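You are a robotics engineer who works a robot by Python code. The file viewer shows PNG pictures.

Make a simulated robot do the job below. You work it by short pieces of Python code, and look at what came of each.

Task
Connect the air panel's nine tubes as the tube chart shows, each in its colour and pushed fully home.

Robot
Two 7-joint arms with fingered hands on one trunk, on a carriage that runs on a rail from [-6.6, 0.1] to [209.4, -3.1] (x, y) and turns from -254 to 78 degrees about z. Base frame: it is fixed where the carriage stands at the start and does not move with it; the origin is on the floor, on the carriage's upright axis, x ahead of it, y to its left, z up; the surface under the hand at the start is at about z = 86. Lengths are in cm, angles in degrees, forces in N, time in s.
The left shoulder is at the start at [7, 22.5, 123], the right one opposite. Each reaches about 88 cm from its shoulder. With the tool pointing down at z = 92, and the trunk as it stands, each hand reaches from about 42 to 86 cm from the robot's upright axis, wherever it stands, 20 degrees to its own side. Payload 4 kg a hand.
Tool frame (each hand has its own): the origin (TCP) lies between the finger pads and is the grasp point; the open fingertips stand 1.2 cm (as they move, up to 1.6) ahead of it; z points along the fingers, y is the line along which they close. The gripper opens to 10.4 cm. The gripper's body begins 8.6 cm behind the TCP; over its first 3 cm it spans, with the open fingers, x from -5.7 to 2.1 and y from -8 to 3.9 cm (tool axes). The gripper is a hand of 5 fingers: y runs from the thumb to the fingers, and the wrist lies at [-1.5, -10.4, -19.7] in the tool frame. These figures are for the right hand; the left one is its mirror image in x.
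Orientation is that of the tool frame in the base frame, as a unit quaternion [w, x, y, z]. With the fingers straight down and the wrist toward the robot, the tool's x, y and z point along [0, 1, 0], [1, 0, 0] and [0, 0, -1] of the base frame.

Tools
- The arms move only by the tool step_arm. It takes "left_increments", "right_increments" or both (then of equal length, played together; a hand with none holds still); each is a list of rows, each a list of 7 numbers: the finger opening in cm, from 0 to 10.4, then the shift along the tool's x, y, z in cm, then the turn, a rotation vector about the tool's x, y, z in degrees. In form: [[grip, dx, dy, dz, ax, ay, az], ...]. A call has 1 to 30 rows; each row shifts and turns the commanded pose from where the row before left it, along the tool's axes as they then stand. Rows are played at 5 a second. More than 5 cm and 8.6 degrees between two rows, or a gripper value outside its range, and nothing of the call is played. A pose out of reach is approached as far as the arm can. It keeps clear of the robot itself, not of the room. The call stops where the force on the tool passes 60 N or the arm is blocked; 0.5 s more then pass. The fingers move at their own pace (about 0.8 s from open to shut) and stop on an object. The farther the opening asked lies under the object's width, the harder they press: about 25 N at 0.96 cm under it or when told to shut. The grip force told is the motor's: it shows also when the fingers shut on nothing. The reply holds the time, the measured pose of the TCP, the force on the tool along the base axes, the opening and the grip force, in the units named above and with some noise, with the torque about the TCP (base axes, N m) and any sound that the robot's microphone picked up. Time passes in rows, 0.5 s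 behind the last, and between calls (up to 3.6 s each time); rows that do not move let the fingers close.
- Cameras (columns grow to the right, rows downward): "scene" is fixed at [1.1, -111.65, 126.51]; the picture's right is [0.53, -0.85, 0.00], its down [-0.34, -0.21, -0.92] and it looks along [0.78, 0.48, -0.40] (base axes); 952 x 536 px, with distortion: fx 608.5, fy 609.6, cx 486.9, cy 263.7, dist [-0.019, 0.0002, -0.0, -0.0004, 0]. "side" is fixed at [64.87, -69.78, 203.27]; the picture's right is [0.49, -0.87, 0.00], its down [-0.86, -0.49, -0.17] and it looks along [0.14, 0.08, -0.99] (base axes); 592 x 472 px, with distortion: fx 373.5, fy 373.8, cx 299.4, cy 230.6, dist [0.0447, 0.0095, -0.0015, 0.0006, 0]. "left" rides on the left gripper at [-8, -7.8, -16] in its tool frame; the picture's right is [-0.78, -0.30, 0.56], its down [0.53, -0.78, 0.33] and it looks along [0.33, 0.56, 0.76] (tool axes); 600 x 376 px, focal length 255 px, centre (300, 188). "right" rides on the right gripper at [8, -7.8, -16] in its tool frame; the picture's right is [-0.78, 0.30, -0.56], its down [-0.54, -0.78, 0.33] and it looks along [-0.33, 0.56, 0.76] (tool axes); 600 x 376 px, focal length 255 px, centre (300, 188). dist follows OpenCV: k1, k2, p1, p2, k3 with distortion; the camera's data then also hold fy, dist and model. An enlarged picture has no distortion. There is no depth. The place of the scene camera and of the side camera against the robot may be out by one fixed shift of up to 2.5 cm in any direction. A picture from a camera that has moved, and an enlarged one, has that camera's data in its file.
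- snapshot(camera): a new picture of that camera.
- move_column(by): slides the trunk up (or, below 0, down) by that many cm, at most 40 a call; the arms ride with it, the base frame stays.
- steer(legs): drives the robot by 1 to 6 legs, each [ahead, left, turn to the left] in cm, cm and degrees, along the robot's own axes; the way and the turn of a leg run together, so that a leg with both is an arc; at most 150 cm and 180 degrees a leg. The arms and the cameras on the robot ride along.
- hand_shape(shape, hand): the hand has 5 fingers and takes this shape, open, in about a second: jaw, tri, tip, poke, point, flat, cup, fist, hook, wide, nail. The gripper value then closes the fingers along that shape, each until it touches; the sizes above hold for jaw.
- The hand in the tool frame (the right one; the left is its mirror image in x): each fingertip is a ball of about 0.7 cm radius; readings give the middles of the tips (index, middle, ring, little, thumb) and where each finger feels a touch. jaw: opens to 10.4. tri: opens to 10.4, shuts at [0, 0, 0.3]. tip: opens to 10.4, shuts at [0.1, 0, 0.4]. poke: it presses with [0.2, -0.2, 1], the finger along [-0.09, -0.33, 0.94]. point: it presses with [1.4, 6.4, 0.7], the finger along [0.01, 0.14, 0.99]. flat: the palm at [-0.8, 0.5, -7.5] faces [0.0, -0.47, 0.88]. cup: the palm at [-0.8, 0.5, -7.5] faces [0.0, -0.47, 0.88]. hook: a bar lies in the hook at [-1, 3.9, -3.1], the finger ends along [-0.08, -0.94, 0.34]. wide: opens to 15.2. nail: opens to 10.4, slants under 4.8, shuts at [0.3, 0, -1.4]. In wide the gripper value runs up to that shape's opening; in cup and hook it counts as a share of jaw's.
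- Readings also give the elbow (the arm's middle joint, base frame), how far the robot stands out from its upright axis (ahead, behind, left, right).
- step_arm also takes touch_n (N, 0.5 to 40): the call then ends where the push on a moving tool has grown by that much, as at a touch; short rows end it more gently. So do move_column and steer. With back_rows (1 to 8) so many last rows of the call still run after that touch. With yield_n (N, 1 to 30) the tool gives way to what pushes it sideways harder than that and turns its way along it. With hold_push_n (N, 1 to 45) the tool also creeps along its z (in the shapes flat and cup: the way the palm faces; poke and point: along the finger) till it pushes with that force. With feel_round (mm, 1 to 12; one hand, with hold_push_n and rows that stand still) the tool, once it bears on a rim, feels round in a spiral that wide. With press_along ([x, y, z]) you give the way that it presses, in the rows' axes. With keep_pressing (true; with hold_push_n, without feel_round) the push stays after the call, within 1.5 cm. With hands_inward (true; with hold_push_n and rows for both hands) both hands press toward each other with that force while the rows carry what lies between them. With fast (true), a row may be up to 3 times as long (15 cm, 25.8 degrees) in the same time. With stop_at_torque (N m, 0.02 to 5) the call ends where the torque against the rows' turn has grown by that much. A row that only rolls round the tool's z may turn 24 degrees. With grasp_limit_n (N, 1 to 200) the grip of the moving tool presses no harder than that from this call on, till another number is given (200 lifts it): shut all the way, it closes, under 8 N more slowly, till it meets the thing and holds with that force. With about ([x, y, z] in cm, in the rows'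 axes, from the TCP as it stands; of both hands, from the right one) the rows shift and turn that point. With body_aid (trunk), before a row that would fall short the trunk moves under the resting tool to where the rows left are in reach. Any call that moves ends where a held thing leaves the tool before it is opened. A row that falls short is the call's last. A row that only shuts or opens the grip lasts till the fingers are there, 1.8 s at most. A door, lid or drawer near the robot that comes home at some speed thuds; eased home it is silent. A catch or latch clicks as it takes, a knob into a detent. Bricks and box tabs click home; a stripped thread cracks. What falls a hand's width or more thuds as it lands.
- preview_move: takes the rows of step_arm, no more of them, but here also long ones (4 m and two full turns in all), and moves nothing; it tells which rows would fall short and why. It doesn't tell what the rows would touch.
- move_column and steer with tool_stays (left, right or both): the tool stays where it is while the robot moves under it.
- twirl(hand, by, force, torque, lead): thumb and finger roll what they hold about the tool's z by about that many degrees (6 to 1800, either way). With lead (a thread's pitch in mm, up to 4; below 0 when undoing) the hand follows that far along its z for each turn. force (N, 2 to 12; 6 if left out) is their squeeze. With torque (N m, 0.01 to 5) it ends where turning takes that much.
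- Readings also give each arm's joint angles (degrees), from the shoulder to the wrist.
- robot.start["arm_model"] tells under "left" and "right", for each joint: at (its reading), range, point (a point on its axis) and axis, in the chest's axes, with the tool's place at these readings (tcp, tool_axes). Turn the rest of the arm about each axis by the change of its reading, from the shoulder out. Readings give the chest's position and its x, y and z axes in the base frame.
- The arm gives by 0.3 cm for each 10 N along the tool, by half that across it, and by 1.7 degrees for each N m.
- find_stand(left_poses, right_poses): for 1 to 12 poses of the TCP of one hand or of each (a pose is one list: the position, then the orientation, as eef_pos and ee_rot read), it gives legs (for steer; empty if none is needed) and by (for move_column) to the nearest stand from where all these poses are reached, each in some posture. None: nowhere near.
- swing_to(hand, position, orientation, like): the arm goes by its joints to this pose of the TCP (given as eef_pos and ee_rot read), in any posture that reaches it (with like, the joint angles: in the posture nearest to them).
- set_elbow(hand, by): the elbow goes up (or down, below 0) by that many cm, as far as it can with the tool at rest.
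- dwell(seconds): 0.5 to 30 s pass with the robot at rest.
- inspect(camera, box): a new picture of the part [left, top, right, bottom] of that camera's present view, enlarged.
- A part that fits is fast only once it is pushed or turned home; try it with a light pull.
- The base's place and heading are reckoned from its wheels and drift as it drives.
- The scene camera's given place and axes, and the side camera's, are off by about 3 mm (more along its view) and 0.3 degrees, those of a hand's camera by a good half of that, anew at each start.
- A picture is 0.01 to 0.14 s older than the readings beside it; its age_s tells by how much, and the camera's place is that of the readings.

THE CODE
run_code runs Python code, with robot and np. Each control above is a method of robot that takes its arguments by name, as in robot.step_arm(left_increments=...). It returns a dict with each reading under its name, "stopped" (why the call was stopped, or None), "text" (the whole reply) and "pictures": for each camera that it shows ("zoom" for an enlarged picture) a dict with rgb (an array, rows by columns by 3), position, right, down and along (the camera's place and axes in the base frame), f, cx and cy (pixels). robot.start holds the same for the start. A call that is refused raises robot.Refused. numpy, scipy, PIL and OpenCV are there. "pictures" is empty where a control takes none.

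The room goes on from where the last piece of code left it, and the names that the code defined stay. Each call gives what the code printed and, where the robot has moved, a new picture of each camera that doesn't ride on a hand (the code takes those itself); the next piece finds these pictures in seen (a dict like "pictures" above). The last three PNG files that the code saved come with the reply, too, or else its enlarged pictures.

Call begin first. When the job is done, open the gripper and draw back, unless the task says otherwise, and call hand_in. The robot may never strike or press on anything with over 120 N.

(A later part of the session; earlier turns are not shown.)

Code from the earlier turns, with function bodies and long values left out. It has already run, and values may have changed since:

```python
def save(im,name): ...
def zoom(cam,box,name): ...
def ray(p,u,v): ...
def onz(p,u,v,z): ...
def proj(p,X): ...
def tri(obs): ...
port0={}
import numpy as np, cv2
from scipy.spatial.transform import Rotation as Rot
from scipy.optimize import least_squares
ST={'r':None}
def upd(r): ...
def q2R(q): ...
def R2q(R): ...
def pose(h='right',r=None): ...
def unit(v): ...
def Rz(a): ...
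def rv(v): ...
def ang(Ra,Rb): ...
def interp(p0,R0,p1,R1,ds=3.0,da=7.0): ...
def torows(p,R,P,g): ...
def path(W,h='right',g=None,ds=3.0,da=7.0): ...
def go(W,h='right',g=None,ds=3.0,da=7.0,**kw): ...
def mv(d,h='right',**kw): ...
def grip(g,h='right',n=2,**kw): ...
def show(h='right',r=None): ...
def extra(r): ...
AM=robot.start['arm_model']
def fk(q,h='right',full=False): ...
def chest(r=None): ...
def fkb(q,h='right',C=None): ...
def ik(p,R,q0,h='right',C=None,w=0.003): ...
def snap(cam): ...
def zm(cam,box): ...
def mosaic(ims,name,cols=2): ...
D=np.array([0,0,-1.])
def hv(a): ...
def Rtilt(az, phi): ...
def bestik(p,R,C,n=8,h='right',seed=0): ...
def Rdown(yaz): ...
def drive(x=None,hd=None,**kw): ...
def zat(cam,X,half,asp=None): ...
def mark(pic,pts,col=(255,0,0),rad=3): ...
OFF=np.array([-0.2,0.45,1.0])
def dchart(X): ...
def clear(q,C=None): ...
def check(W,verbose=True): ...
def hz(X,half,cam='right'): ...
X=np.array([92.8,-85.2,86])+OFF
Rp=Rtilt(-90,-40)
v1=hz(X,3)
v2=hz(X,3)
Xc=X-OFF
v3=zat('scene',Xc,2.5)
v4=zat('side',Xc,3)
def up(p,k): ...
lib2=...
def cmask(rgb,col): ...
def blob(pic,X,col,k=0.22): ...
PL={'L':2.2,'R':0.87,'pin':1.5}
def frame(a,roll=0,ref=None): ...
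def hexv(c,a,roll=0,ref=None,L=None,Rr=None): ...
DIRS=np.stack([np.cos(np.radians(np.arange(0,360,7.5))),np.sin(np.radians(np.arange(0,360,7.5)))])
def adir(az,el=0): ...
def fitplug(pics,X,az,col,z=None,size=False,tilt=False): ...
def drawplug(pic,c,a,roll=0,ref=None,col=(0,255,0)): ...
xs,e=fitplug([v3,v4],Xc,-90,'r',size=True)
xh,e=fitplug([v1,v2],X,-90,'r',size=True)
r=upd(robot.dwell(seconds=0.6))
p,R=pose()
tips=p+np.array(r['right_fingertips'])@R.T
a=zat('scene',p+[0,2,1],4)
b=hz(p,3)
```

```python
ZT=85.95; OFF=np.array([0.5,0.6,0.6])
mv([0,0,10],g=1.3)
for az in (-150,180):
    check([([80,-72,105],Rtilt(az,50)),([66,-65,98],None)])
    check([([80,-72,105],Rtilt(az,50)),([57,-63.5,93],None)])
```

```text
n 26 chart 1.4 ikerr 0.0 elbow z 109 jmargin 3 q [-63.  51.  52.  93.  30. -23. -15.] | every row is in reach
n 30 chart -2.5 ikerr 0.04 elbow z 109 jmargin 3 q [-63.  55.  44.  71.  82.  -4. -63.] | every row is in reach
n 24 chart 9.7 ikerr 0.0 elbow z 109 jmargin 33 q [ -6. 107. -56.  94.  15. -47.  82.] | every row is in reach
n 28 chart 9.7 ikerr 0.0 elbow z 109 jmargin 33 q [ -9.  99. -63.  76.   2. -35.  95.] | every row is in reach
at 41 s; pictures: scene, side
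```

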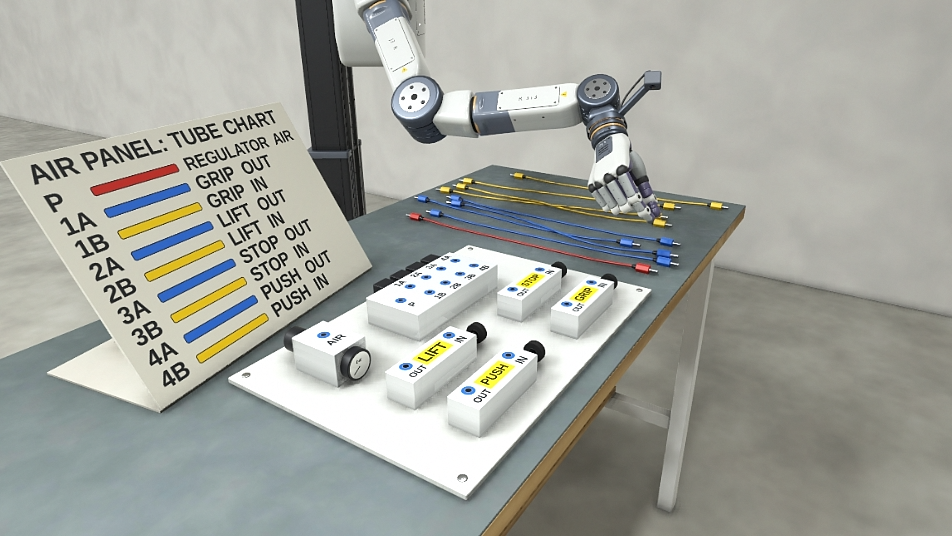

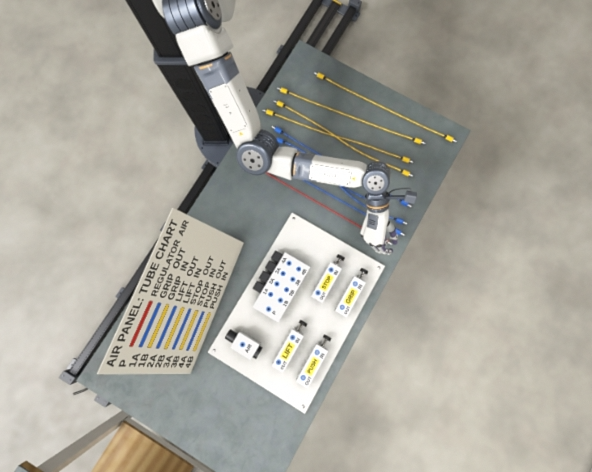

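```python
def ik3(p,R,q3,C=None,q0=None):
    rg=np.array(AM['right']['range']); best=None
    for s in ([q0] if q0 is not None else [[20,70,q3,80,10,-50,90],[20,70,q3,80,60,-50,20],[50,40,q3,80,-60,-50,120]]):
        def f(q):
            P,T,_=fkb(q,'right',C); return np.r_[P-p,0.3*Rot.from_matrix(T.T@R).as_rotvec(degrees=True),0.1*(q[2]-q3)]
        o=least_squares(f,np.clip(np.array(s,float),rg[:,0]+3.1,rg[:,1]-3.1),bounds=(rg[:,0]+3,rg[:,1]-3),max_nfev=50)
        e=np.linalg.norm(o.fun)
        if best is None or e<best[1]-1e-3: best=(o.x,e)
        if e<1e-3: break
    return best
for (x,hd,z) in [(122,-60,131),(110,-60,136),(125,-90,131)]:
    C=(np.array([x,-1.6,z]),Rz(hd)); print('stand',x,hd,z)
    for nm,p,R in [('pick far',[93,-85,87],Rtilt(-90,-40)),('pick near45',[93,-42,87],Rtilt(45,-40)),('pick 0',[98,-70,87],Rtilt(0,-40)),('P 180',[57,-63.5,92],Rtilt(180,50)),('1B -150',[61,-65,92],Rtilt(-150,50)),('4A -150',[72,-62,92],Rtilt(-150,50)),('AIR150',[44.5,-62,92],Rtilt(150,50)),('GI -135',[76,-82,92],Rtilt(-135,50))]:
        for q3 in (-90,-50):
            q,e=ik3(np.array(p,float),R,q3,C); print('  ',nm,np.round(q),round(e,1),'el',np.round(fkb(q,'right',C)[2][3]),'clr',round(clear(q,C),1))
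```

```text
stand 122 -60 131
   pick far [ 56.  55. -90.  56.  29. -63. 168.] 0.0 el [ 92. -47. 119.] clr 22.9
   pick far [ 37.  51. -50.  56.  10. -67. 154.] 0.0 el [ 91. -44. 114.] clr 19.4
   pick near45 [ 13.  95. -90.  90.  23.  50.  72.] 0.0 el [ 76. -36. 132.] clr 3.1
   pick near45 [-32.  97. -50.  90.  31.  53.  66.] 0.0 el [ 78. -38. 133.] clr 3.1
   pick 0 [ 39.  82. -90.  75.  40.  20.  98.] 0.0 el [ 79. -39. 126.] clr 12.9
   pick 0 [  6.  80. -50.  75.  16.  17. 115.] 0.0 el [ 78. -37. 124.] clr 10.1
   P 180 [ 26.  95. -90.  75.   3. -35.  85.] 0.0 el [ 76. -35. 132.] clr 9.9
   P 180 [-22.  98. -50.  75.   2. -35.  96.] 0.0 el [ 78. -38. 133.] clr 10.4
   1B -150 [ 15.  98. -90.  76. -54. -33. 126.] 0.0 el [ 76. -35. 134.] clr 5.2
   1B -150 [-38. 102. -50.  76. -50. -41. 136.] 0.0 el [ 79. -39. 134.] clr 5.2
   4A -150 [ 21. 102. -90. 100. -32. -44.  97.] 0.0 el [ 76. -34. 136.] clr 8.0
   4A -150 [-32. 107. -50. 100. -32. -52. 113.] 0.0 el [ 80. -40. 137.] clr 8.0
   AIR150 [ 28.  76. -90.  25.  60. -31.  42.] 0.0 el [ 80. -39. 122.] clr 10.4
   AIR150 [ 10.  75. -50.  25.  43. -35.  36.] 0.0 el [ 80. -38. 121.] clr 9.0
   GI -135 [ 46.  82. -90.  61. -58. -10. 105.] 0.0 el [ 80. -40. 126.] clr 13.7
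   GI -135 [ 15.  80. -50.  61. -41.  -6.  79.] 0.0 el [ 79. -38. 124.] clr 11.1
stand 110 -60 136
   pick far [ 55.  35. -89.  38.  27. -65. 169.] 0.2 el [ 90. -48. 119.] clr 21.3
   pick far [ 43.  32. -50.  39.  -0. -68. 158.] 0.0 el [ 90. -45. 115.] clr 19.3
   pick near45 [ 20.  84. -90.  97.  24.  31.  72.] 0.0 el [ 66. -37. 131.] clr 3.1
   pick near45 [-16.  82. -50.  97.  12.  30.  81.] 0.0 el [ 65. -35. 130.] clr 2.9
   pick 0 [ 41.  69. -90.  76.  85.  11.  52.] 0.0 el [ 72. -42. 125.] clr 11.3
   pick 0 [ 14.  65. -50.  76. -38.   3. 160.] 0.0 el [ 70. -38. 121.] clr 5.1
   P 180 [ 31.  88. -90.  86.   6. -55.  80.] 0.0 el [ 65. -37. 133.] clr 9.8
   P 180 [ -7.  87. -50.  86.   5. -55.  78.] 0.0 el [ 65. -37. 133.] clr 9.3
   1B -150 [ 23.  92. -90.  89. -31. -43.  95.] 0.0 el [ 65. -36. 135.] clr 5.2
   1B -150 [-18.  92. -50.  89. -31. -43.  97.] 0.0 el [ 65. -37. 135.] clr 5.2
   4A -150 [ 28.  88. -90. 106. -20. -58.  79.] 0.0 el [ 65. -37. 133.] clr 7.3
   4A -150 [-11.  88. -50. 106. -20. -58.  77.] 0.0 el [ 65. -37. 133.] clr 7.0
   AIR150 [ 33.  80. -90.  56.  37. -52.  68.] 0.0 el [ 67. -39. 130.] clr 11.2
   AIR150 [  4.  78. -50.  56.  30. -55.  62.] 0.0 el [ 66. -37. 128.] clr 9.1
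   GI -135 [ 47.  73. -90.  68. -20. -23.  66.] 0.0 el [ 71. -42. 128.] clr 12.9
   GI -135 [ 20.  69. -50.  68. -10. -20.  40.] 0.0 el [ 70. -40. 124.] clr 7.9
stand 125 -90 131
   pick far [ 64.   4. -90.   7.  26. -41. 147.] 2.7 el [102. -39. 116.] clr 28.8
   pick far [ 62.   3. -50.   7. -11. -42. 143.] 2.7 el [102. -39. 116.] clr 28.8
   pick near45 [ 50.  68. -90.  78. 148. -55. -61.] 0.0 el [ 72. -20. 122.] clr 0.0
   pick near45 [ 23.  63. -50.  78. 128. -63. -50.] 0.0 el [ 73. -16. 116.] clr 0.6
   pick 0 [ 60.  41. -90.  48. 151. -27. -29.] 0.0 el [ 82. -32. 117.] clr 8.5
   pick 0 [ 44.  36. -50.  48. 107. -38. -13.] 0.0 el [ 84. -29. 112.] clr 9.6
   P 180 [ 60.  59. -90.  57.  14. -37.  36.] 0.0 el [ 74. -25. 122.] clr 1.7
   P 180 [ 40.  55. -50.  57.   8. -39.  16.] 0.0 el [ 76. -23. 116.] clr 0.7
   1B -150 [ 58.  66. -90.  62.  -1.  -9.  36.] 0.0 el [ 72. -22. 123.] clr -1.3
   1B -150 [ 35.  62. -50.  62.  38. -13. -22.] 0.0 el [ 73. -19. 118.] clr -2.6
   4A -150 [ 56.  69. -90.  87.  -4. -31.  39.] 0.0 el [ 71. -20. 123.] clr 1.7
   4A -150 [ 27.  65. -50.  87.   4. -31.  14.] 0.0 el [ 72. -17. 118.] clr 1.8
   AIR150 [ 62.  40. -90.   7.  35. -30.  27.] 3.1 el [ 82. -33. 118.] clr 6.2
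   AIR150 [ 60.  39. -50.   7.   0. -31.  22.] 3.1 el [ 82. -33. 118.] clr 6.2
   GI -135 [  66.   29.  -90.   17.  151.  -14. -125.] 0.0 el [ 88. -37. 118.] clr 14.9
   GI -135 [  60.   28.  -50.   17.  102.  -18. -113.] 0.0 el [ 88. -36. 117.] clr 14.9
at 41 s; pictures: none, as the robot has not moved
```

```python
upd(robot.move_column(by=5.5)); go([([100,-78,104],Rp)])
upd(robot.set_elbow(hand='right',by=9)); show()
drive(110); show()
W=[([72,-70,106],Rtilt(180,50))]
m,e,t=check(W)
if m>5: go(W); show()
```

```text
miss 0.32 0.3
right p [100.18 -77.94 104.28] z [ 0.   -0.64 -0.77] y [-1. -0. -0.] F [-0.6, 0.0, 0.1] w 1.32 0.0 q [26.8, 57.9, -33.8, 92.6, 9.8, -96.4, 151.2] el [87.3, -42.14, 120.06] base [122.42, -1.61, -59.8] 136.29
right p [ 87.88 -77.94 104.23] z [ 0.01 -0.64 -0.76] y [-1.   -0.01 -0.  ] F [-0.4, 0.3, 0.4] w 1.32 0.1 q [26.8, 57.9, -33.7, 92.6, 9.8, -96.3, 151.1] el [74.6, -42.39, 120.13] base [109.77, -1.99, -59.5] 136.32
n 18 chart 8.8 ikerr 0.0 elbow z 121 jmargin 19 q [ 26.  87. -52. 103.  20. -80.  50.] | every row is in reach
right p [ 71.85 -70.06 106.06] z [-0.77 -0.   -0.64] y [ 0. -1. -0.] F [0.0, 0.2, -0.2] w 1.32 0.0 q [23.8, 86.7, -50.0, 102.8, 20.3, -79.8, 49.5] el [65.7, -38.25, 133.64] base [109.76, -1.99, -59.5] 136.3
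at 52 s; pictures: scene, side
```

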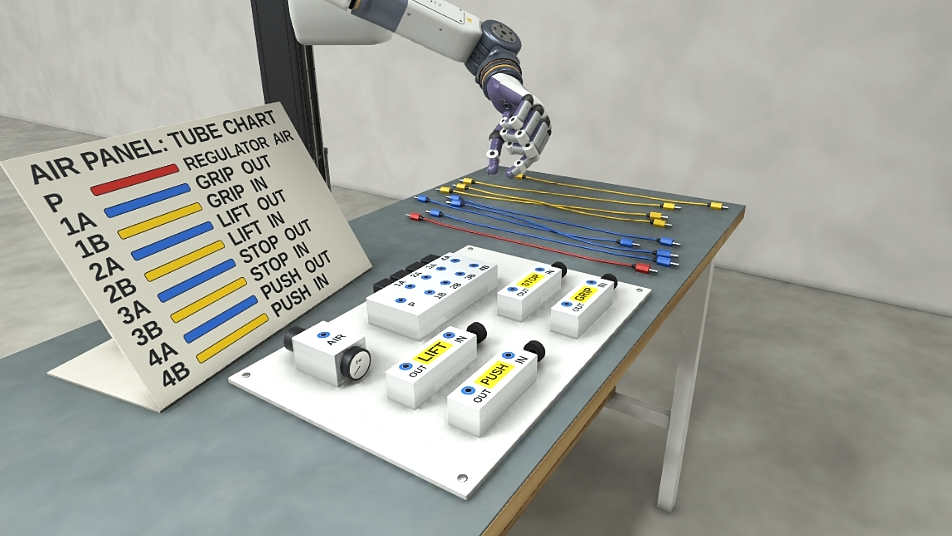

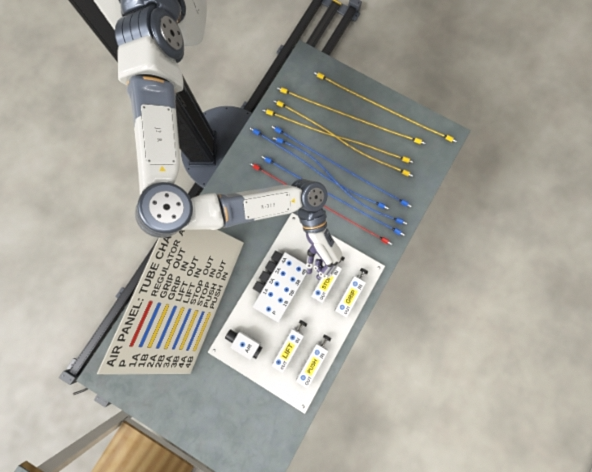

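```python
go([([66,-64,97],Rtilt(180,50))]); show()
h0=snap('right'); PP=np.array([port0[k] for k in port0])+OFF
h1=hz(port0['2B']+OFF,5); h2=hz(port0['2B']+OFF,2)
mosaic([mark(h0,PP,rad=2),mark(h1,PP),mark(h2,PP)],'a')
```

```text
right p [ 65.95 -63.96  96.82] z [-0.76  0.   -0.65] y [-0.01 -1.    0.01] F [1.1, 0.4, 0.1] w 1.32 0.1 q [11.8, 89.1, -60.0, 101.2, 11.2, -70.4, 70.7] el [65.36, -37.69, 134.3] base [109.76, -1.99, -59.5] 136.3
at 53 s; pictures: scene, side, a.png
```

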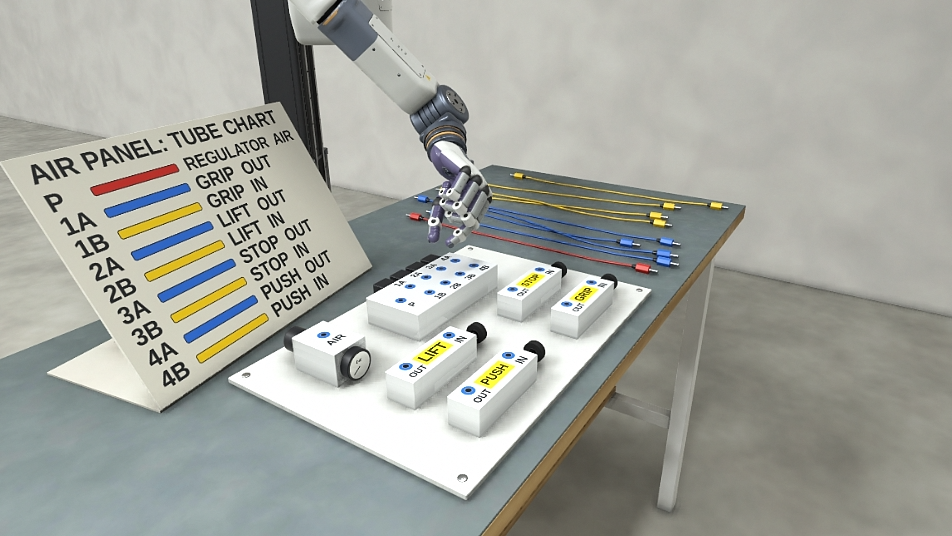

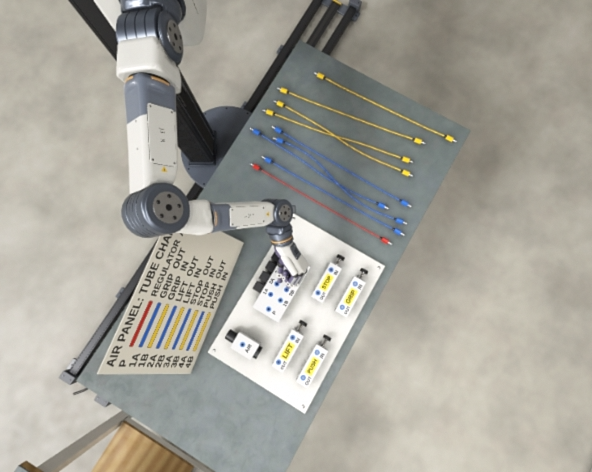

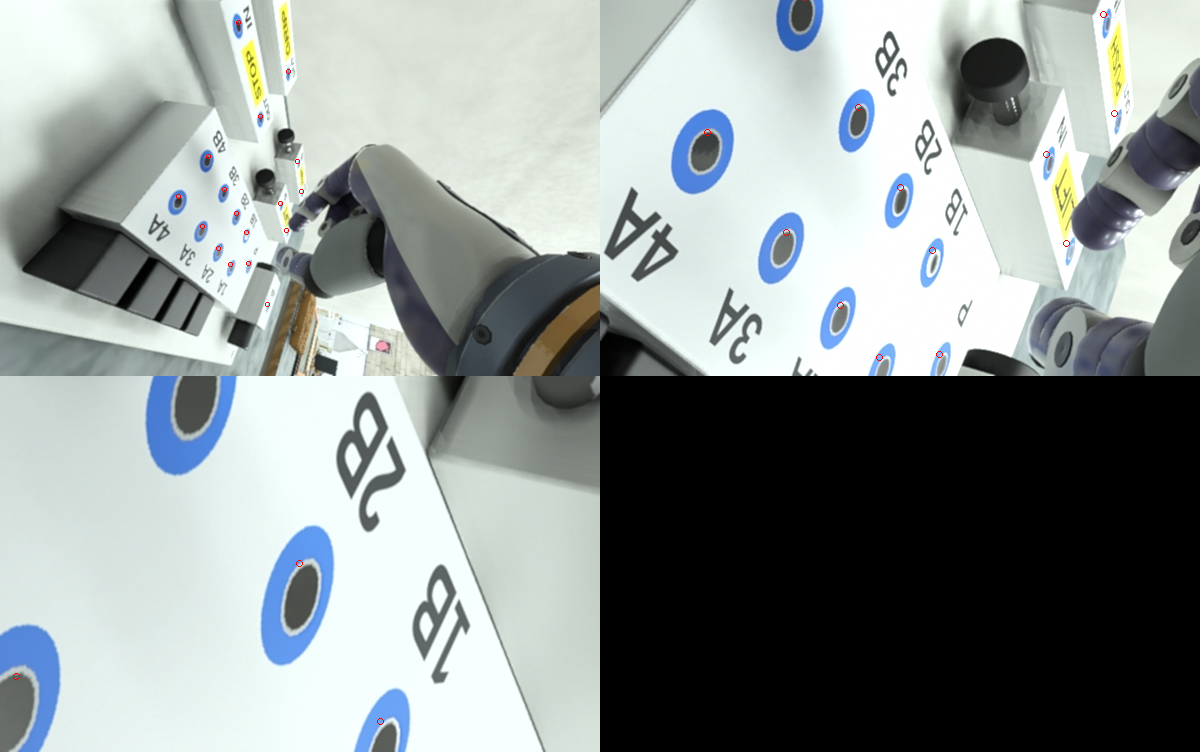

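```python
def ring(pic,X,tol=0.9):
    X=np.array(X); d=(X-pic['position'])@pic['along']
    if d<3: return None
    s=pic['f']/d; u=proj(pic,X)[0]; H,W=pic['rgb'].shape[:2]
    if not(0<u[0]<W and 0<u[1]<H): return None
    im=pic['rgb'].astype(float); bl=im[...,2]-im[...,0]
    x0,x1,y0,y1=[int(v) for v in(max(0,u[0]-2*s),min(W,u[0]+2*s),max(0,u[1]-2*s),min(H,u[1]+2*s))]
    sub=bl[y0:y1,x0:x1]
    if sub.size==0 or sub.max()<45: return None
    m=(sub>0.5*np.percentile(sub[sub>40],70)).astype(np.uint8)
    cs,_=cv2.findContours(m,cv2.RETR_EXTERNAL,cv2.CHAIN_APPROX_NONE); best=None
    for c in cs:
        if len(c)<25: continue
        c=c[:,0]+[x0,y0]
        if c[:,0].min()<1 or c[:,1].min()<1 or c[:,0].max()>W-2 or c[:,1].max()>H-2: continue
        dd=pic['along']+np.outer((c[:,0]-pic['cx'])/pic['f'],pic['right'])+np.outer((c[:,1]-pic['cy'])/pic['f'],pic['down'])
        Q=pic['position']+dd*((X[2]-pic['position'][2])/dd[:,2])[:,None]
        A=np.c_[2*Q[:,:2],np.ones(len(Q))]; so=np.linalg.lstsq(A,(Q[:,:2]**2).sum(1),rcond=None)[0]
        cen=so[:2]; rad=np.sqrt(so[2]+cen@cen); res=np.std(np.linalg.norm(Q[:,:2]-cen,axis=1))
        cc=np.r_[cen,X[2]]; e=np.linalg.norm(proj(pic,cc)[0]-u)/s
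        if 0.55<rad<0.95 and res<0.045 and e<tol and (best is None or e<best[3]): best=(cc,rad,res,e)
    return best
OBS=[]
def collect(tag):
    r=upd(robot.dwell(seconds=0.5)); n=0
    for X,half in [(port0['2B']+[0,1.5,0],6),((port0['SO']+port0['GI'])/2,7),((port0['LO']+port0['PI'])/2,7),((port0['AIR']+port0['P'])/2,6)]:
        p=snap('right'); u,v=proj(p,X+OFF)[0]
        if (X+OFF-p['position'])@p['along']<5 or not(0<u<600 and 0<v<376): continue
        pic=hz(X+OFF,half)
        for k in port0:
            o=ring(pic,port0[k]+OFF)
            if o: OBS.append((tag,k,{a:b for a,b in pic.items() if a!='rgb'},proj(pic,o[0])[0],o[1],o[2])); n+=1
    return n
OFF=np.array([0.7,0.95,0.6])
poses=[([66,-64,97],Rtilt(180,50)),([62,-66,99],Rtilt(-155,50)),([64,-68,100],Rtilt(150,50)),([62,-72,101],Rtilt(180,30)),([72,-76,101],Rtilt(-170,15)),([76,-70,103],Rtilt(-150,40)),([60,-76,99],Rtilt(-160,45)),([72,-64,104],Rtilt(170,20))]
for i,(p,R) in enumerate(poses):
    m,e,t=check([(p,R)],False)
    if m<4 or e>0.1 or 'every row' not in t: print('skip',i,m,e,t); continue
    go([(p,R)]); print(i,collect(i),ST['r']['right_joint angles'],round(m,1))
print(np.mean([o[4] for o in OBS]))
```

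```text
0 14 [11.9, 89.3, -59.9, 101.4, 11.4, -70.4, 69.9] 12.6
1 18 [6.7, 101.3, -68.9, 99.7, -15.8, -44.3, 86.5] 11.2
2 22 [25.7, 75.8, -51.0, 79.2, 25.2, -89.5, 57.5] 11.9
3 19 [15.6, 95.7, -55.3, 84.4, 36.3, -38.1, 56.3] 13.3
4 6 [19.7, 89.9, -47.9, 82.0, 56.4, -32.5, 33.5] 17.3
5 14 [16.2, 98.0, -55.7, 107.6, 11.2, -42.2, 56.3] 17.4
6 5 [14.4, 89.6, -57.7, 76.2, 8.9, -28.8, 56.8] 15.5
7 16 [20.3, 105.3, -58.1, 111.1, 38.0, -52.7, 78.7] 16.4
0.7336346174771751
at 69 s; pictures: scene, side, 182_zoom.png, 185_zoom.png, 188_zoom.png
```

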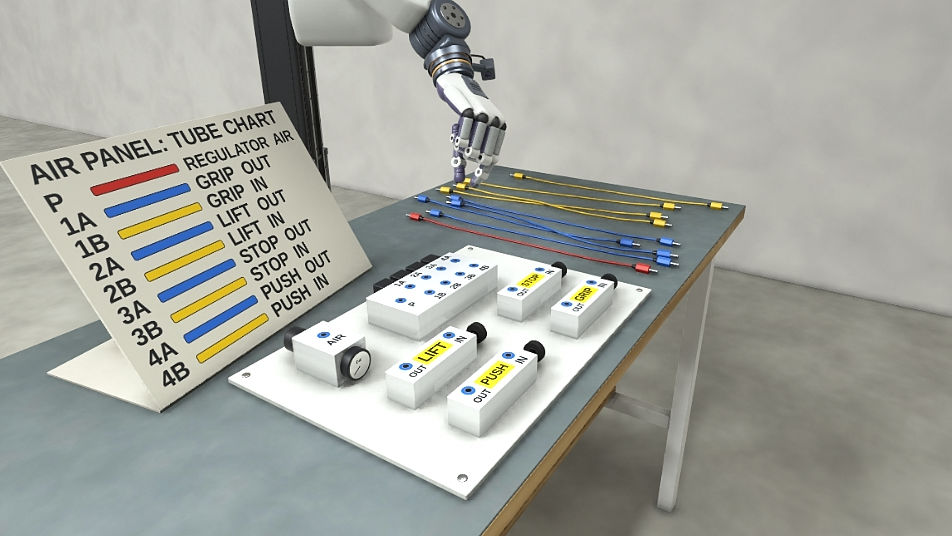

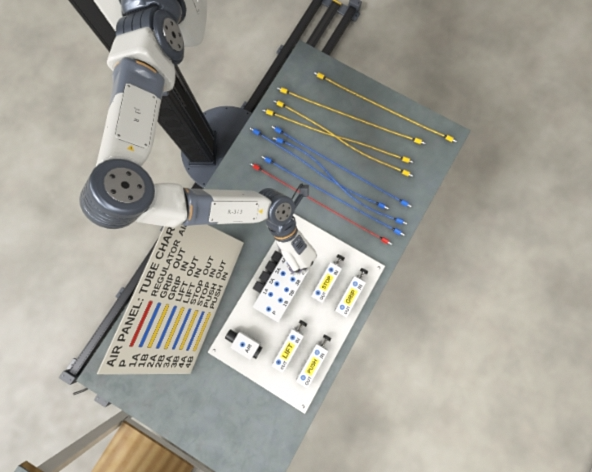

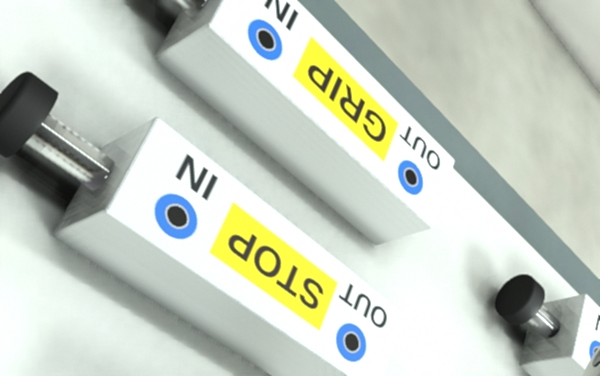

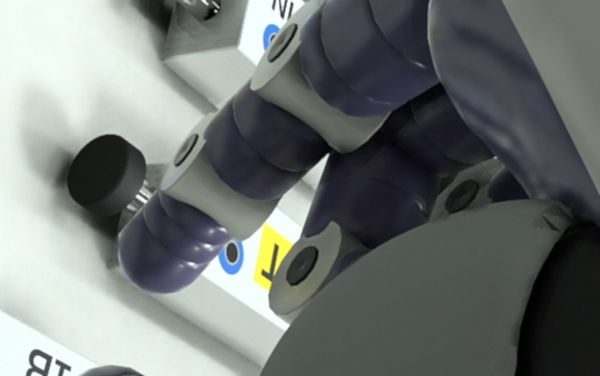

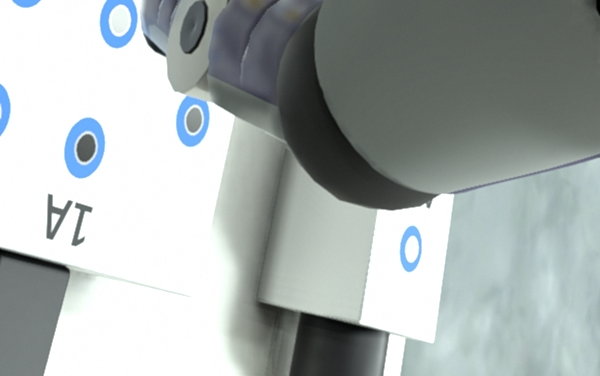

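```python
KEYS=list(port0); P0=np.array([port0[k] for k in KEYS]); c0=P0.mean(0)
def corr(pic,c):
    q=dict(pic); A=np.stack([pic['right'],pic['down'],pic['along']],1)
    q['position']=pic['position']+A@c[:3]; B=A@rv(c[3:6]); q['right'],q['down'],q['along']=B.T
    if len(c)>6: q['f']=pic['f']*(1+c[6])
    return q
def pj(p,X):
    X=np.array(X)-p['position']; d=X@p['along']; return np.array([p['cx']+p['f']*(X@p['right'])/d,p['cy']+p['f']*(X@p['down'])/d]),d
def model(x):
    return c0+x[:3]+((P0-c0)@rv(x[3:6]).T)*(1+x[6])+x[14:].reshape(-1,3)
def res(x,prior=True):
    PP=model(x); e=[]
    for tag,k,pic,uv,_,_ in OBS:
        q=corr(pic,x[7:14]); u,d=pj(q,PP[KEYS.index(k)]); e.append((u-uv)*d/q['f'])
    e=np.array(e)
    if not prior: return e
    return np.r_[e.ravel()/0.03,x[14:]/0.04,x[7:10]/0.2,x[10:13]/0.2,x[13]/0.003,x[6]/0.005]
x0=np.zeros(14+54); x0[:3]=OFF
print('rms before',np.sqrt((res(x0,False)**2).mean()))
s=least_squares(res,x0,loss='soft_l1'); x=s.x; e=res(x,False)
print('rms',np.sqrt((e**2).mean())); print('panel',x[:7],x[6]*100,'cam',x[7:14],x[13]*100)
for t in range(8): print(t,e[[o[0]==t for o in OBS]].mean(0),e[[o[0]==t for o in OBS]].std(0))
PP=model(x)
for k,p in zip(KEYS,PP): print(k,p,sum(o[1]==k for o in OBS))
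```

```text
rms before 0.29810315269189336
rms 0.05802166147362798
panel [0.43 0.95 0.78 0.23 0.24 0.16 0.01] 0.7082215575326221 cam [ 0.12  0.04 -0.3   0.13 -0.27 -0.08  0.  ] 0.06482854341539497
0 [-0.05 -0.  ] [0.03 0.01]
1 [0.11 0.01] [0.04 0.01]
2 [-0.05  0.03] [0.04 0.04]
3 [-0. -0.] [0.01 0.02]
4 [0.11 0.  ] [0.01 0.01]
5 [-0.09 -0.01] [0.02 0.02]
6 [ 0.08 -0.04] [0.02 0.04]
7 [ 0.05 -0.02] [0.03 0.01]
P [ 56.83 -63.02  90.89] 8
1A [ 60.87 -61.37  90.9 ] 10
2A [ 64.49 -61.42  90.94] 6
3A [ 68.11 -61.49  90.94] 6
4A [ 71.74 -61.53  90.97] 4
1B [ 60.81 -64.8   90.89] 8
2B [ 64.44 -64.86  90.93] 8
3B [ 68.05 -64.9   90.92] 6
4B [ 71.66 -64.95  90.91] 5
AIR [ 44.36 -61.54  91.3 ] 2
LO [ 45.15 -73.21  90.39] 5
LI [ 53.24 -73.33  90.44] 9
PO [ 45.07 -81.56  90.4 ] 4
PI [ 53.11 -81.68  90.42] 4
SO [ 68.31 -73.54  90.47] 9
SI [ 76.36 -73.66  90.44] 7
GO [ 68.19 -81.88  90.42] 8
GI [ 76.23 -82.01  90.38] 5
at 69 s; pictures: none, as the robot has not moved
```

```python
CAMC=x[7:14].copy(); PORT={k:p.copy() for k,p in zip(KEYS,PP)}; OFF=np.array([0.65,0.95,0.7])
def hz(X,half,cam='right'):
    p,R=pose(); A=R@np.array([[-0.7756,0.2961,-0.5574],[-0.5359,-0.7755,0.3336],[-0.3335,0.5575,0.7603]]).T
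    c=A.T@(np.array(X)-p-R@np.array([8,-7.8,-16])); u,v=300+254.7*c[0]/c[2],188+254.7*c[1]/c[2]; s=half*254.7/c[2]
    return corr(zm('right',[max(0,u-s*600/376),max(0,v-s),min(600,u+s*600/376),min(376,v+s)]),CAMC)
ZP=ZT+0.655
GT=np.array([-0.08,0,0.79])      # where the plug axis passes between the tips (tool frame)
AT=np.array([np.sin(np.radians(50)),0,np.cos(np.radians(50))])
def pickpose(c,az,back=0.2,phi=40):
    R=Rtilt(az,-phi); return np.array(c)-hv(az)*back-R@GT,R
c=np.array([92.7,-85.2,86])+OFF; c[2]=ZP
p,R=pickpose(c,-90)
W=[([85,-78,104],Rtilt(-120,-10)),(p-R[:,2]*7,R)]; check(W); go(W,g=2.7); show()
v1=hz(c,3); xh,e=fitplug([v1],c,-90,'r',z=ZP); print(xh,e); x2,e=fitplug([v1],c,-90,'r'); print(x2,e)
c=xh[:3]; az=xh[3]; p,R=pickpose(c,az)
go([(p+[0,0,2.0]-hv(az)*1.5,R)]); v2=hz(c,3); xh2,e=fitplug([v2],c,az,'r',z=ZP); print(xh2,e)
mosaic([drawplug(v1,c,adir(az)),drawplug(v2,c,adir(az))],'a')
```

```text
n 24 chart 12.4 ikerr 0.0 elbow z 119 jmargin 3 q [ 44.  49. -68.  73.  15. -86. 169.] | every row is in reach
miss 0.36 0.5
right p [ 93.05 -79.27  92.74] z [-0.   -0.64 -0.77] y [-1.    0.01 -0.  ] F [-0.2, 0.3, 0.4] w 2.62 0.0 q [35.5, 45.9, -52.5, 72.3, 6.7, -87.2, 162.8] el [81.61, -44.35, 116.86] base [109.76, -1.99, -59.5] 136.29
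[ 93.63 -84.39  86.6  -91.43   2.18   0.75   0.     0.  ] 0.020328499401030545
[ 93.53 -84.52  86.28 -91.43   2.18   0.76   0.    -0.  ] 0.012263331445286829
[ 93.43 -84.39  86.6  -91.3    2.18   0.75   0.    -0.  ] 0.016601933122481535
at 75 s; pictures: scene, side, a.png
```

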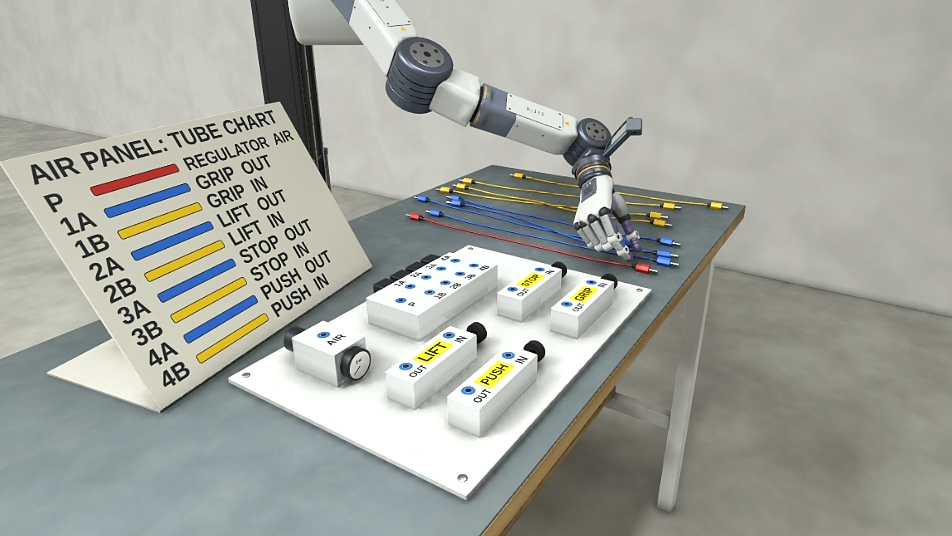

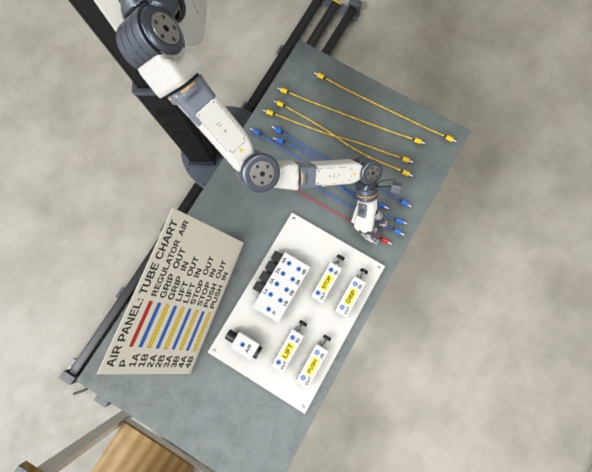

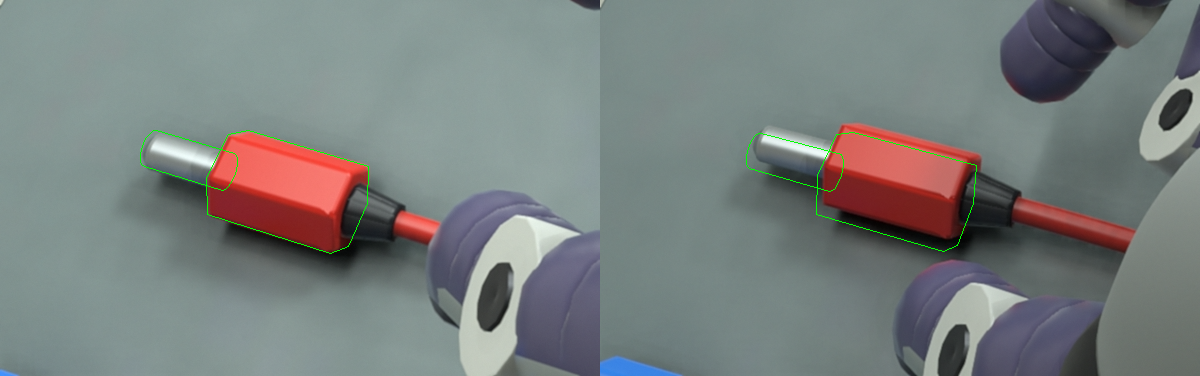

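```python
PL.update(L=2.16,R=0.745)
c=xh2[:3]; az=xh2[3]; p,R=pickpose(c,az); print(p)
go([(p+[0,0,0.7],R)],ds=1)
r=mv([0,0,-1.2],ds=0.15,touch_n=1.5); show(); print(r.get('right_touch'))
mv([0,0,0.1]); v1=hz(c,2.5)
r=grip(0,n=3); show(); print(r.get('right_touch'),r['right_fingertips'])
v2=hz(c,2.5)
mv([0,1.5,4],ds=1); r=upd(robot.dwell(seconds=0.5)); show(); print(r.get('right_touch'))
p,R=pose(); v3=hz(p+R@GT+R@AT*0.8,2.5); v4=zat('scene',p-OFF,3)
mosaic([v1,v2,v3,cv2.resize(v4['rgb'],(666,376))],'a')
```

```text
[ 93.44 -83.74  87.26]
STOPPED: stopped in row 8 (right hand): the force on the tool changed by as much as was asked; the commanded pose now lies on the row's line, as far along as the tool got
right p [ 93.41 -83.62  87.3 ] z [-0.02 -0.64 -0.77] y [-1.    0.03  0.  ] F [0.1, -0.1, 0.5] w 2.64 0.1 q [41.7, 33.6, -53.4, 44.0, 2.8, -72.7, 161.0] el [88.99, -45.46, 115.13] base [109.76, -1.99, -59.5] 136.29
None
right p [ 93.38 -83.79  87.45] z [-0.02 -0.64 -0.77] y [-1.    0.03  0.  ] F [-0.05, 0.02, 1.24] w 0.66 23.0 q [41.7, 33.8, -53.3, 44.4, 2.8, -72.9, 160.9] el [89.2, -45.57, 115.23] base [109.76, -1.99, -59.5] 136.29
[[-0.18, 0.51, 0.77], None, None, None, [-0.15, -0.56, 0.34]] [[0.18, 0.65, 0.32], [-0.93, -0.41, -5.66], [-2.51, -0.75, -6.37], [-3.59, -0.69, -6.86], [-0.01, -0.71, 0.07]]
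right p [ 93.35 -82.07  91.41] z [-0.02 -0.64 -0.77] y [-1.    0.03  0.  ] F [-0.01, -0.05, 0.17] w 0.67 11.3 q [38.8, 40.2, -51.0, 60.0, 4.5, -82.1, 159.7] el [84.93, -45.18, 115.84] base [109.76, -1.99, -59.5] 136.29
[[-0.4, 0.41, 0.94], None, None, None, [-0.21, -0.65, 0.92]]
at 83 s; pictures: scene, side, a.png
```

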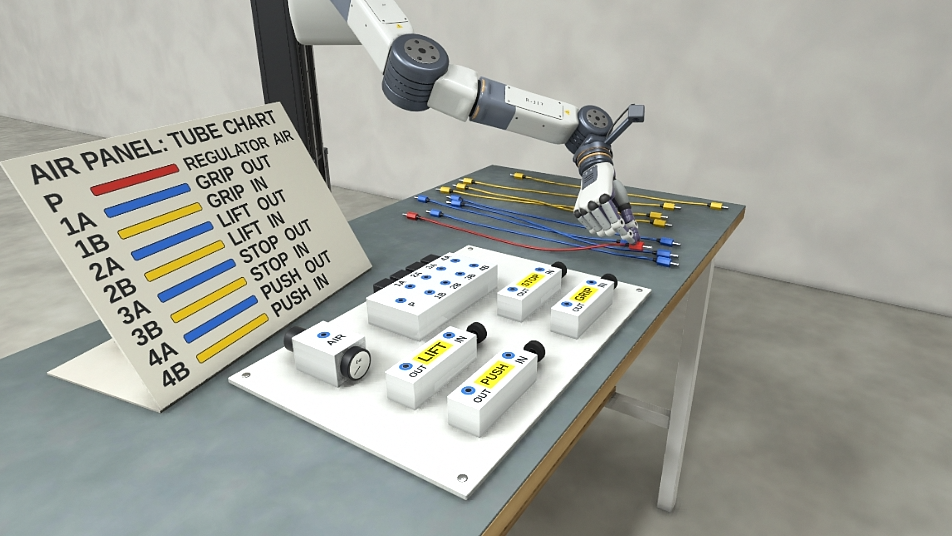

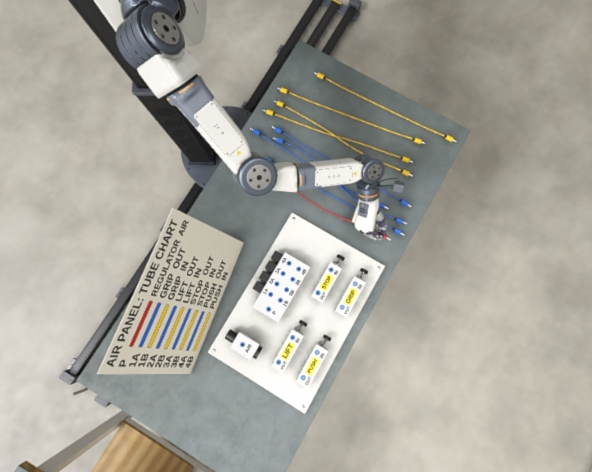

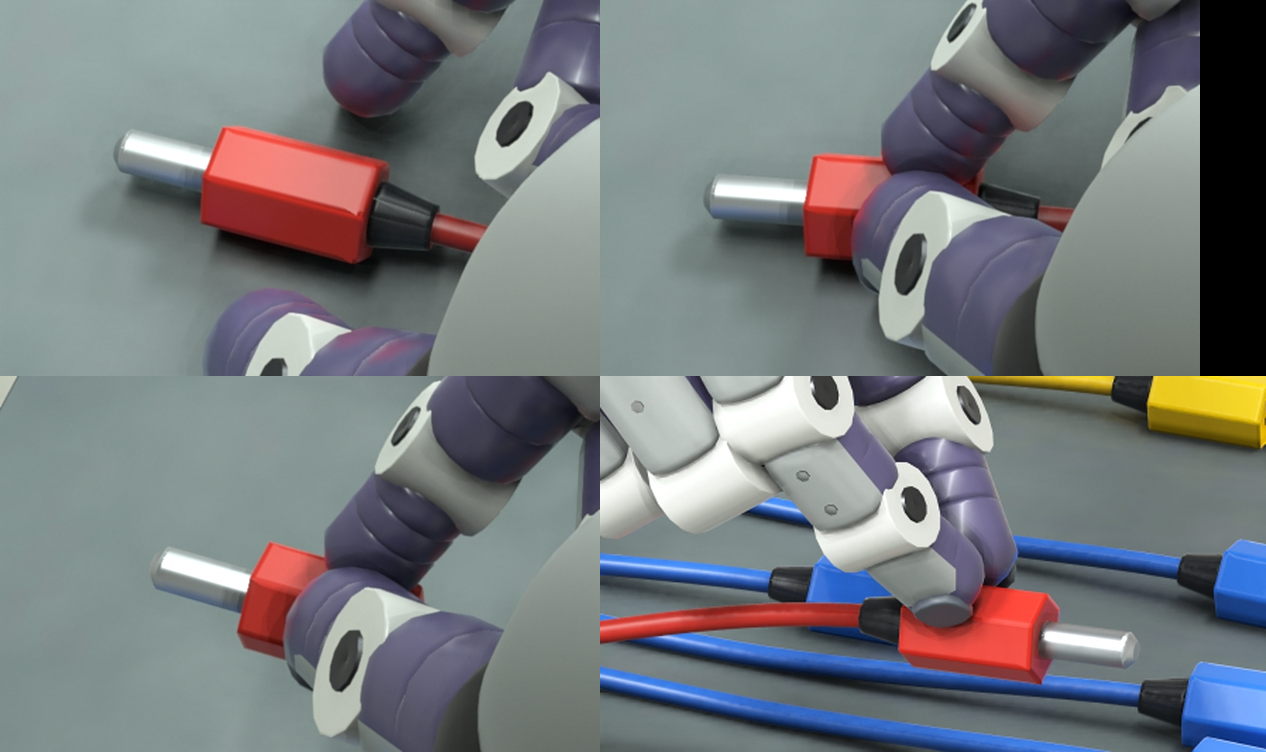

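```python
r=mv([0,-1.5,-3.0],ds=1); r=mv([0,0,-1.2],ds=0.15,touch_n=1.5); show()
grip(2.7,n=3); mv([0,1.2,2]); v2=hz(c,3); xh2,e=fitplug([v2],c,az,'r',z=ZP); print(xh2,e)
c=xh2[:3]; az=xh2[3]; p,R=pickpose(c,az,back=0.1)
go([(p+[0,0,0.7],R)],ds=1,g=2.3)
r=mv([0,0,-1.2],ds=0.15,touch_n=1.5); show()
dn=[float(v) for v in pose()[1].T@D]
r=upd(robot.step_arm(right_increments=[[2.3,0,0,0,0,0,0]]*4,hold_push_n=4,press_along=dn)); show(); print(r.get('right_touch'),r['right_fingertips'])
v1=hz(c,2.5); s1=zat('scene',c-OFF,2.5)
r=grip(0,n=6,grasp_limit_n=5,hold_push_n=4,press_along=dn); show(); print(r.get('right_touch'),r['right_fingertips']); extra(r)
v2=hz(c,2.5); s2=zat('scene',c-OFF,2.5)
def rs(p,h=376):
    im=p['rgb']; return cv2.resize(im,(int(im.shape[1]*h/im.shape[0]),h),interpolation=cv2.INTER_AREA)
mosaic([v1,rs(s1),v2,rs(s2)],'a')
```

```text
STOPPED: stopped in row 6 (right hand): the force on the tool changed by as much as was asked; the commanded pose now lies on the row's line, as far along as the tool got
right p [ 93.42 -83.71  87.93] z [-0.02 -0.64 -0.77] y [-1.    0.03  0.  ] F [0.7, -0.4, 0.2] w 0.55 12.2 q [41.1, 34.1, -51.6, 45.8, 2.0, -73.8, 159.9] el [88.7, -45.51, 115.38] base [109.77, -1.99, -59.5] 136.29
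[ 94.1  -84.46  86.6  -86.99   2.16   0.74   0.     0.  ] 0.18335384013547423
STOPPED: stopped in row 5 (right hand): the force on the tool changed by as much as was asked; the commanded pose now lies on the row's line, as far along as the tool got
right p [ 94.01 -83.88  87.35] z [ 0.03 -0.64 -0.77] y [-1.   -0.05  0.  ] F [0.2, 0.9, 1.2] w 2.03 0.0 q [39.9, 34.5, -51.4, 46.4, 0.7, -70.1, 158.6] el [88.35, -44.98, 115.11] base [109.76, -1.99, -59.5] 136.28
right p [ 94.03 -83.92  87.07] z [ 0.03 -0.64 -0.76] y [-1.   -0.05 -0.  ] F [-0.15, 0.18, 2.49] w 2.39 0.2 q [39.8, 34.4, -51.3, 46.2, 0.5, -69.8, 158.8] el [88.4, -45.18, 115.09] base [109.76, -1.99, -59.5] 136.25
[[-0.51, 1.85, 1.11], None, None, None, [-0.52, -2.15, 1.24]] [[-0.01, 1.82, 0.36], [-0.8, -0.32, -4.72], [-2.49, -0.75, -5.6], [-3.62, -0.81, -6.3], [0.13, -1.94, 0.28]]
right p [ 94.01 -83.91  87.08] z [ 0.03 -0.64 -0.76] y [-1.   -0.05  0.  ] F [-0.25, 0.15, 3.69] w 0.56 5.0 q [39.8, 34.3, -51.3, 46.2, 0.4, -69.8, 158.8] el [88.4, -45.18, 115.09] base [109.76, -1.99, -59.5] 136.25
[[0.02, 0.67, 0.58], None, None, None, [-0.12, -0.84, 0.67]] [[0.18, 1.14, 0.36], [-0.76, -0.41, -5.47], [-2.5, -0.56, -6.24], [-3.66, -0.67, -6.75], [0.04, -1.21, 0.25]]
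right_touch: [[0.02, 0.67, 0.58], -, -, -, [-0.12, -0.84, 0.67]]
at 94 s; pictures: scene, side, a.png
```

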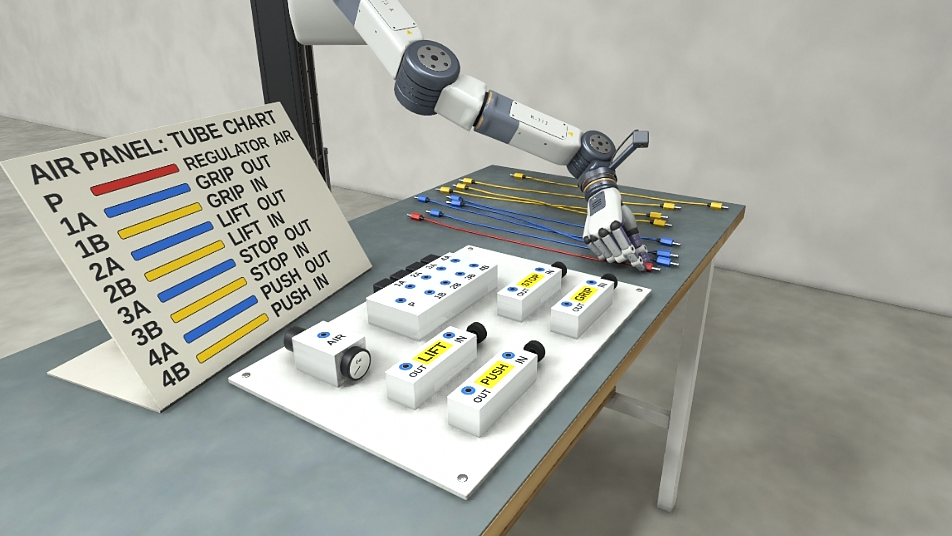

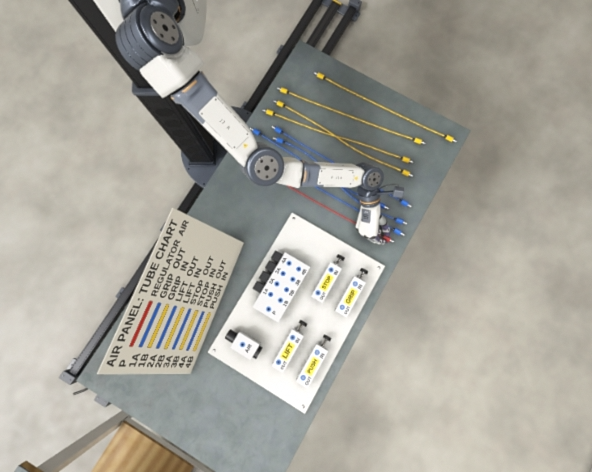

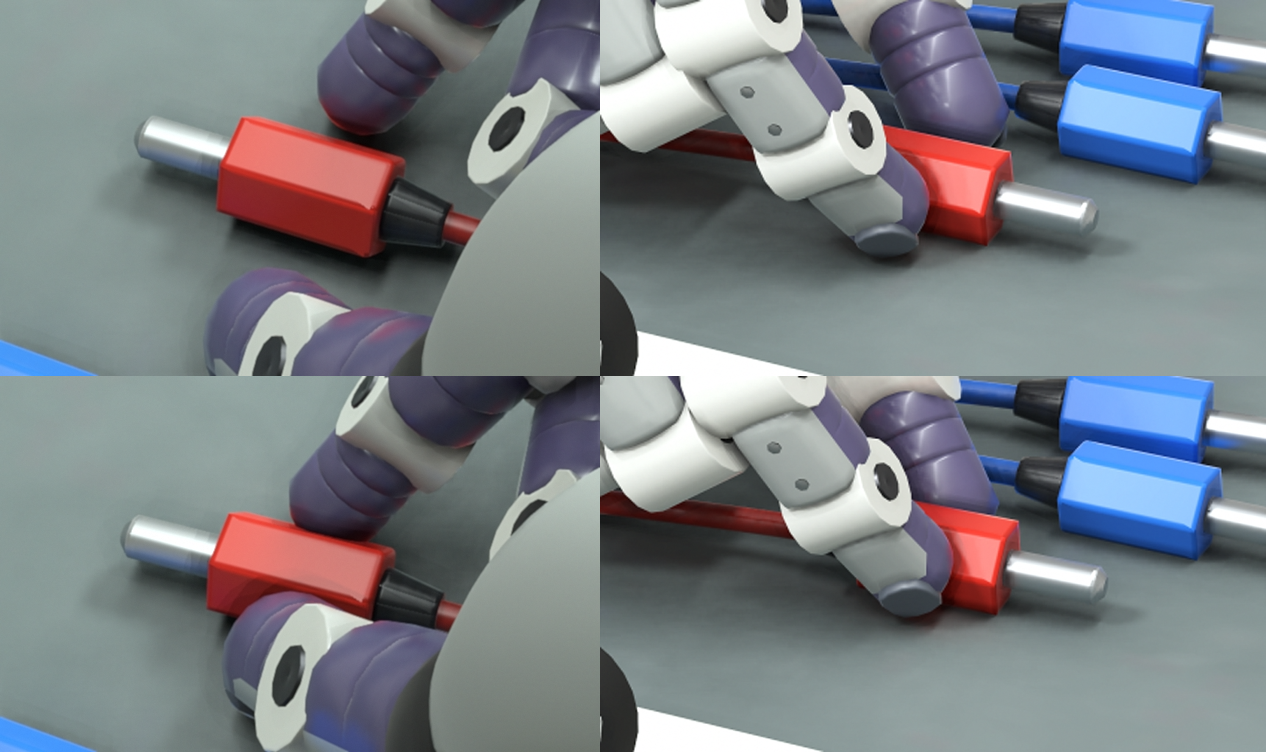

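```python
def tch(r=None):
    r=r or ST['r']; t=r.get('right_touch'); f=r['right_fingertips']
    print('  touch',t and [t[0],t[4]],'others',t and t[1:4],'tips',f[0],f[4],'w',r['right_grip_width'],r['right_gripper_force'],'F',r.get('right_mean force',r['right_ft_force']))
for F in (9,14,20):
    r=grip(0,n=3,grasp_limit_n=F); tch()
v1=hz(c,2.5)
mv([0,0.5,3],ds=0.8); r=upd(robot.dwell(seconds=2)); show(); tch()
p,R=pose(); v3=hz(p+R@GT+R@AT*0.8,2.5); v4=zat('scene',p-OFF,2.5); v5=zat('side',p-OFF,3)
mosaic([v1,v3,rs(v4),rs(v5)],'a')
```

```text
touch [[-0.15, 0.55, 0.59], [0.03, -0.68, 0.43]] others [None, None, None] tips [0.07, 1.0, 0.48] [0.04, -1.21, 0.25] w 0.49 8.7 F [-0.39, -0.12, 4.06]
  touch [[0.02, 0.58, 0.59], [0.01, -0.64, 0.52]] others [None, None, None] tips [0.07, 1.0, 0.48] [0.13, -1.08, 0.29] w 0.58 14.0 F [-0.25, -0.17, 4.24]
  touch [[-0.07, 0.74, 0.63], [0.07, -0.59, 0.49]] others [None, None, None] tips [0.19, 0.96, 0.4] [0.22, -0.99, 0.28] w 0.52 20.9 F [0.0, 0.42, 4.12]
STOPPED: stopped in row 4 (right hand): the held thing left the tool; the commanded pose is now the measured one
right p [ 93.99 -83.66  88.79] z [ 0.03 -0.64 -0.76] y [-1.   -0.05 -0.  ] F [-0.03, -0.2, 0.22] w 0.01 20.1 q [38.8, 36.6, -50.1, 52.1, 1.0, -73.5, 157.6] el [87.3, -44.74, 115.0] base [109.76, -1.99, -59.5] 136.24
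  touch None others None tips [0.2, 0.27, 0.4] [-0.25, -0.37, 0.17] w 0.01 20.1 F [-0.03, -0.2, 0.22]
at 99 s; pictures: scene, side, a.png
```

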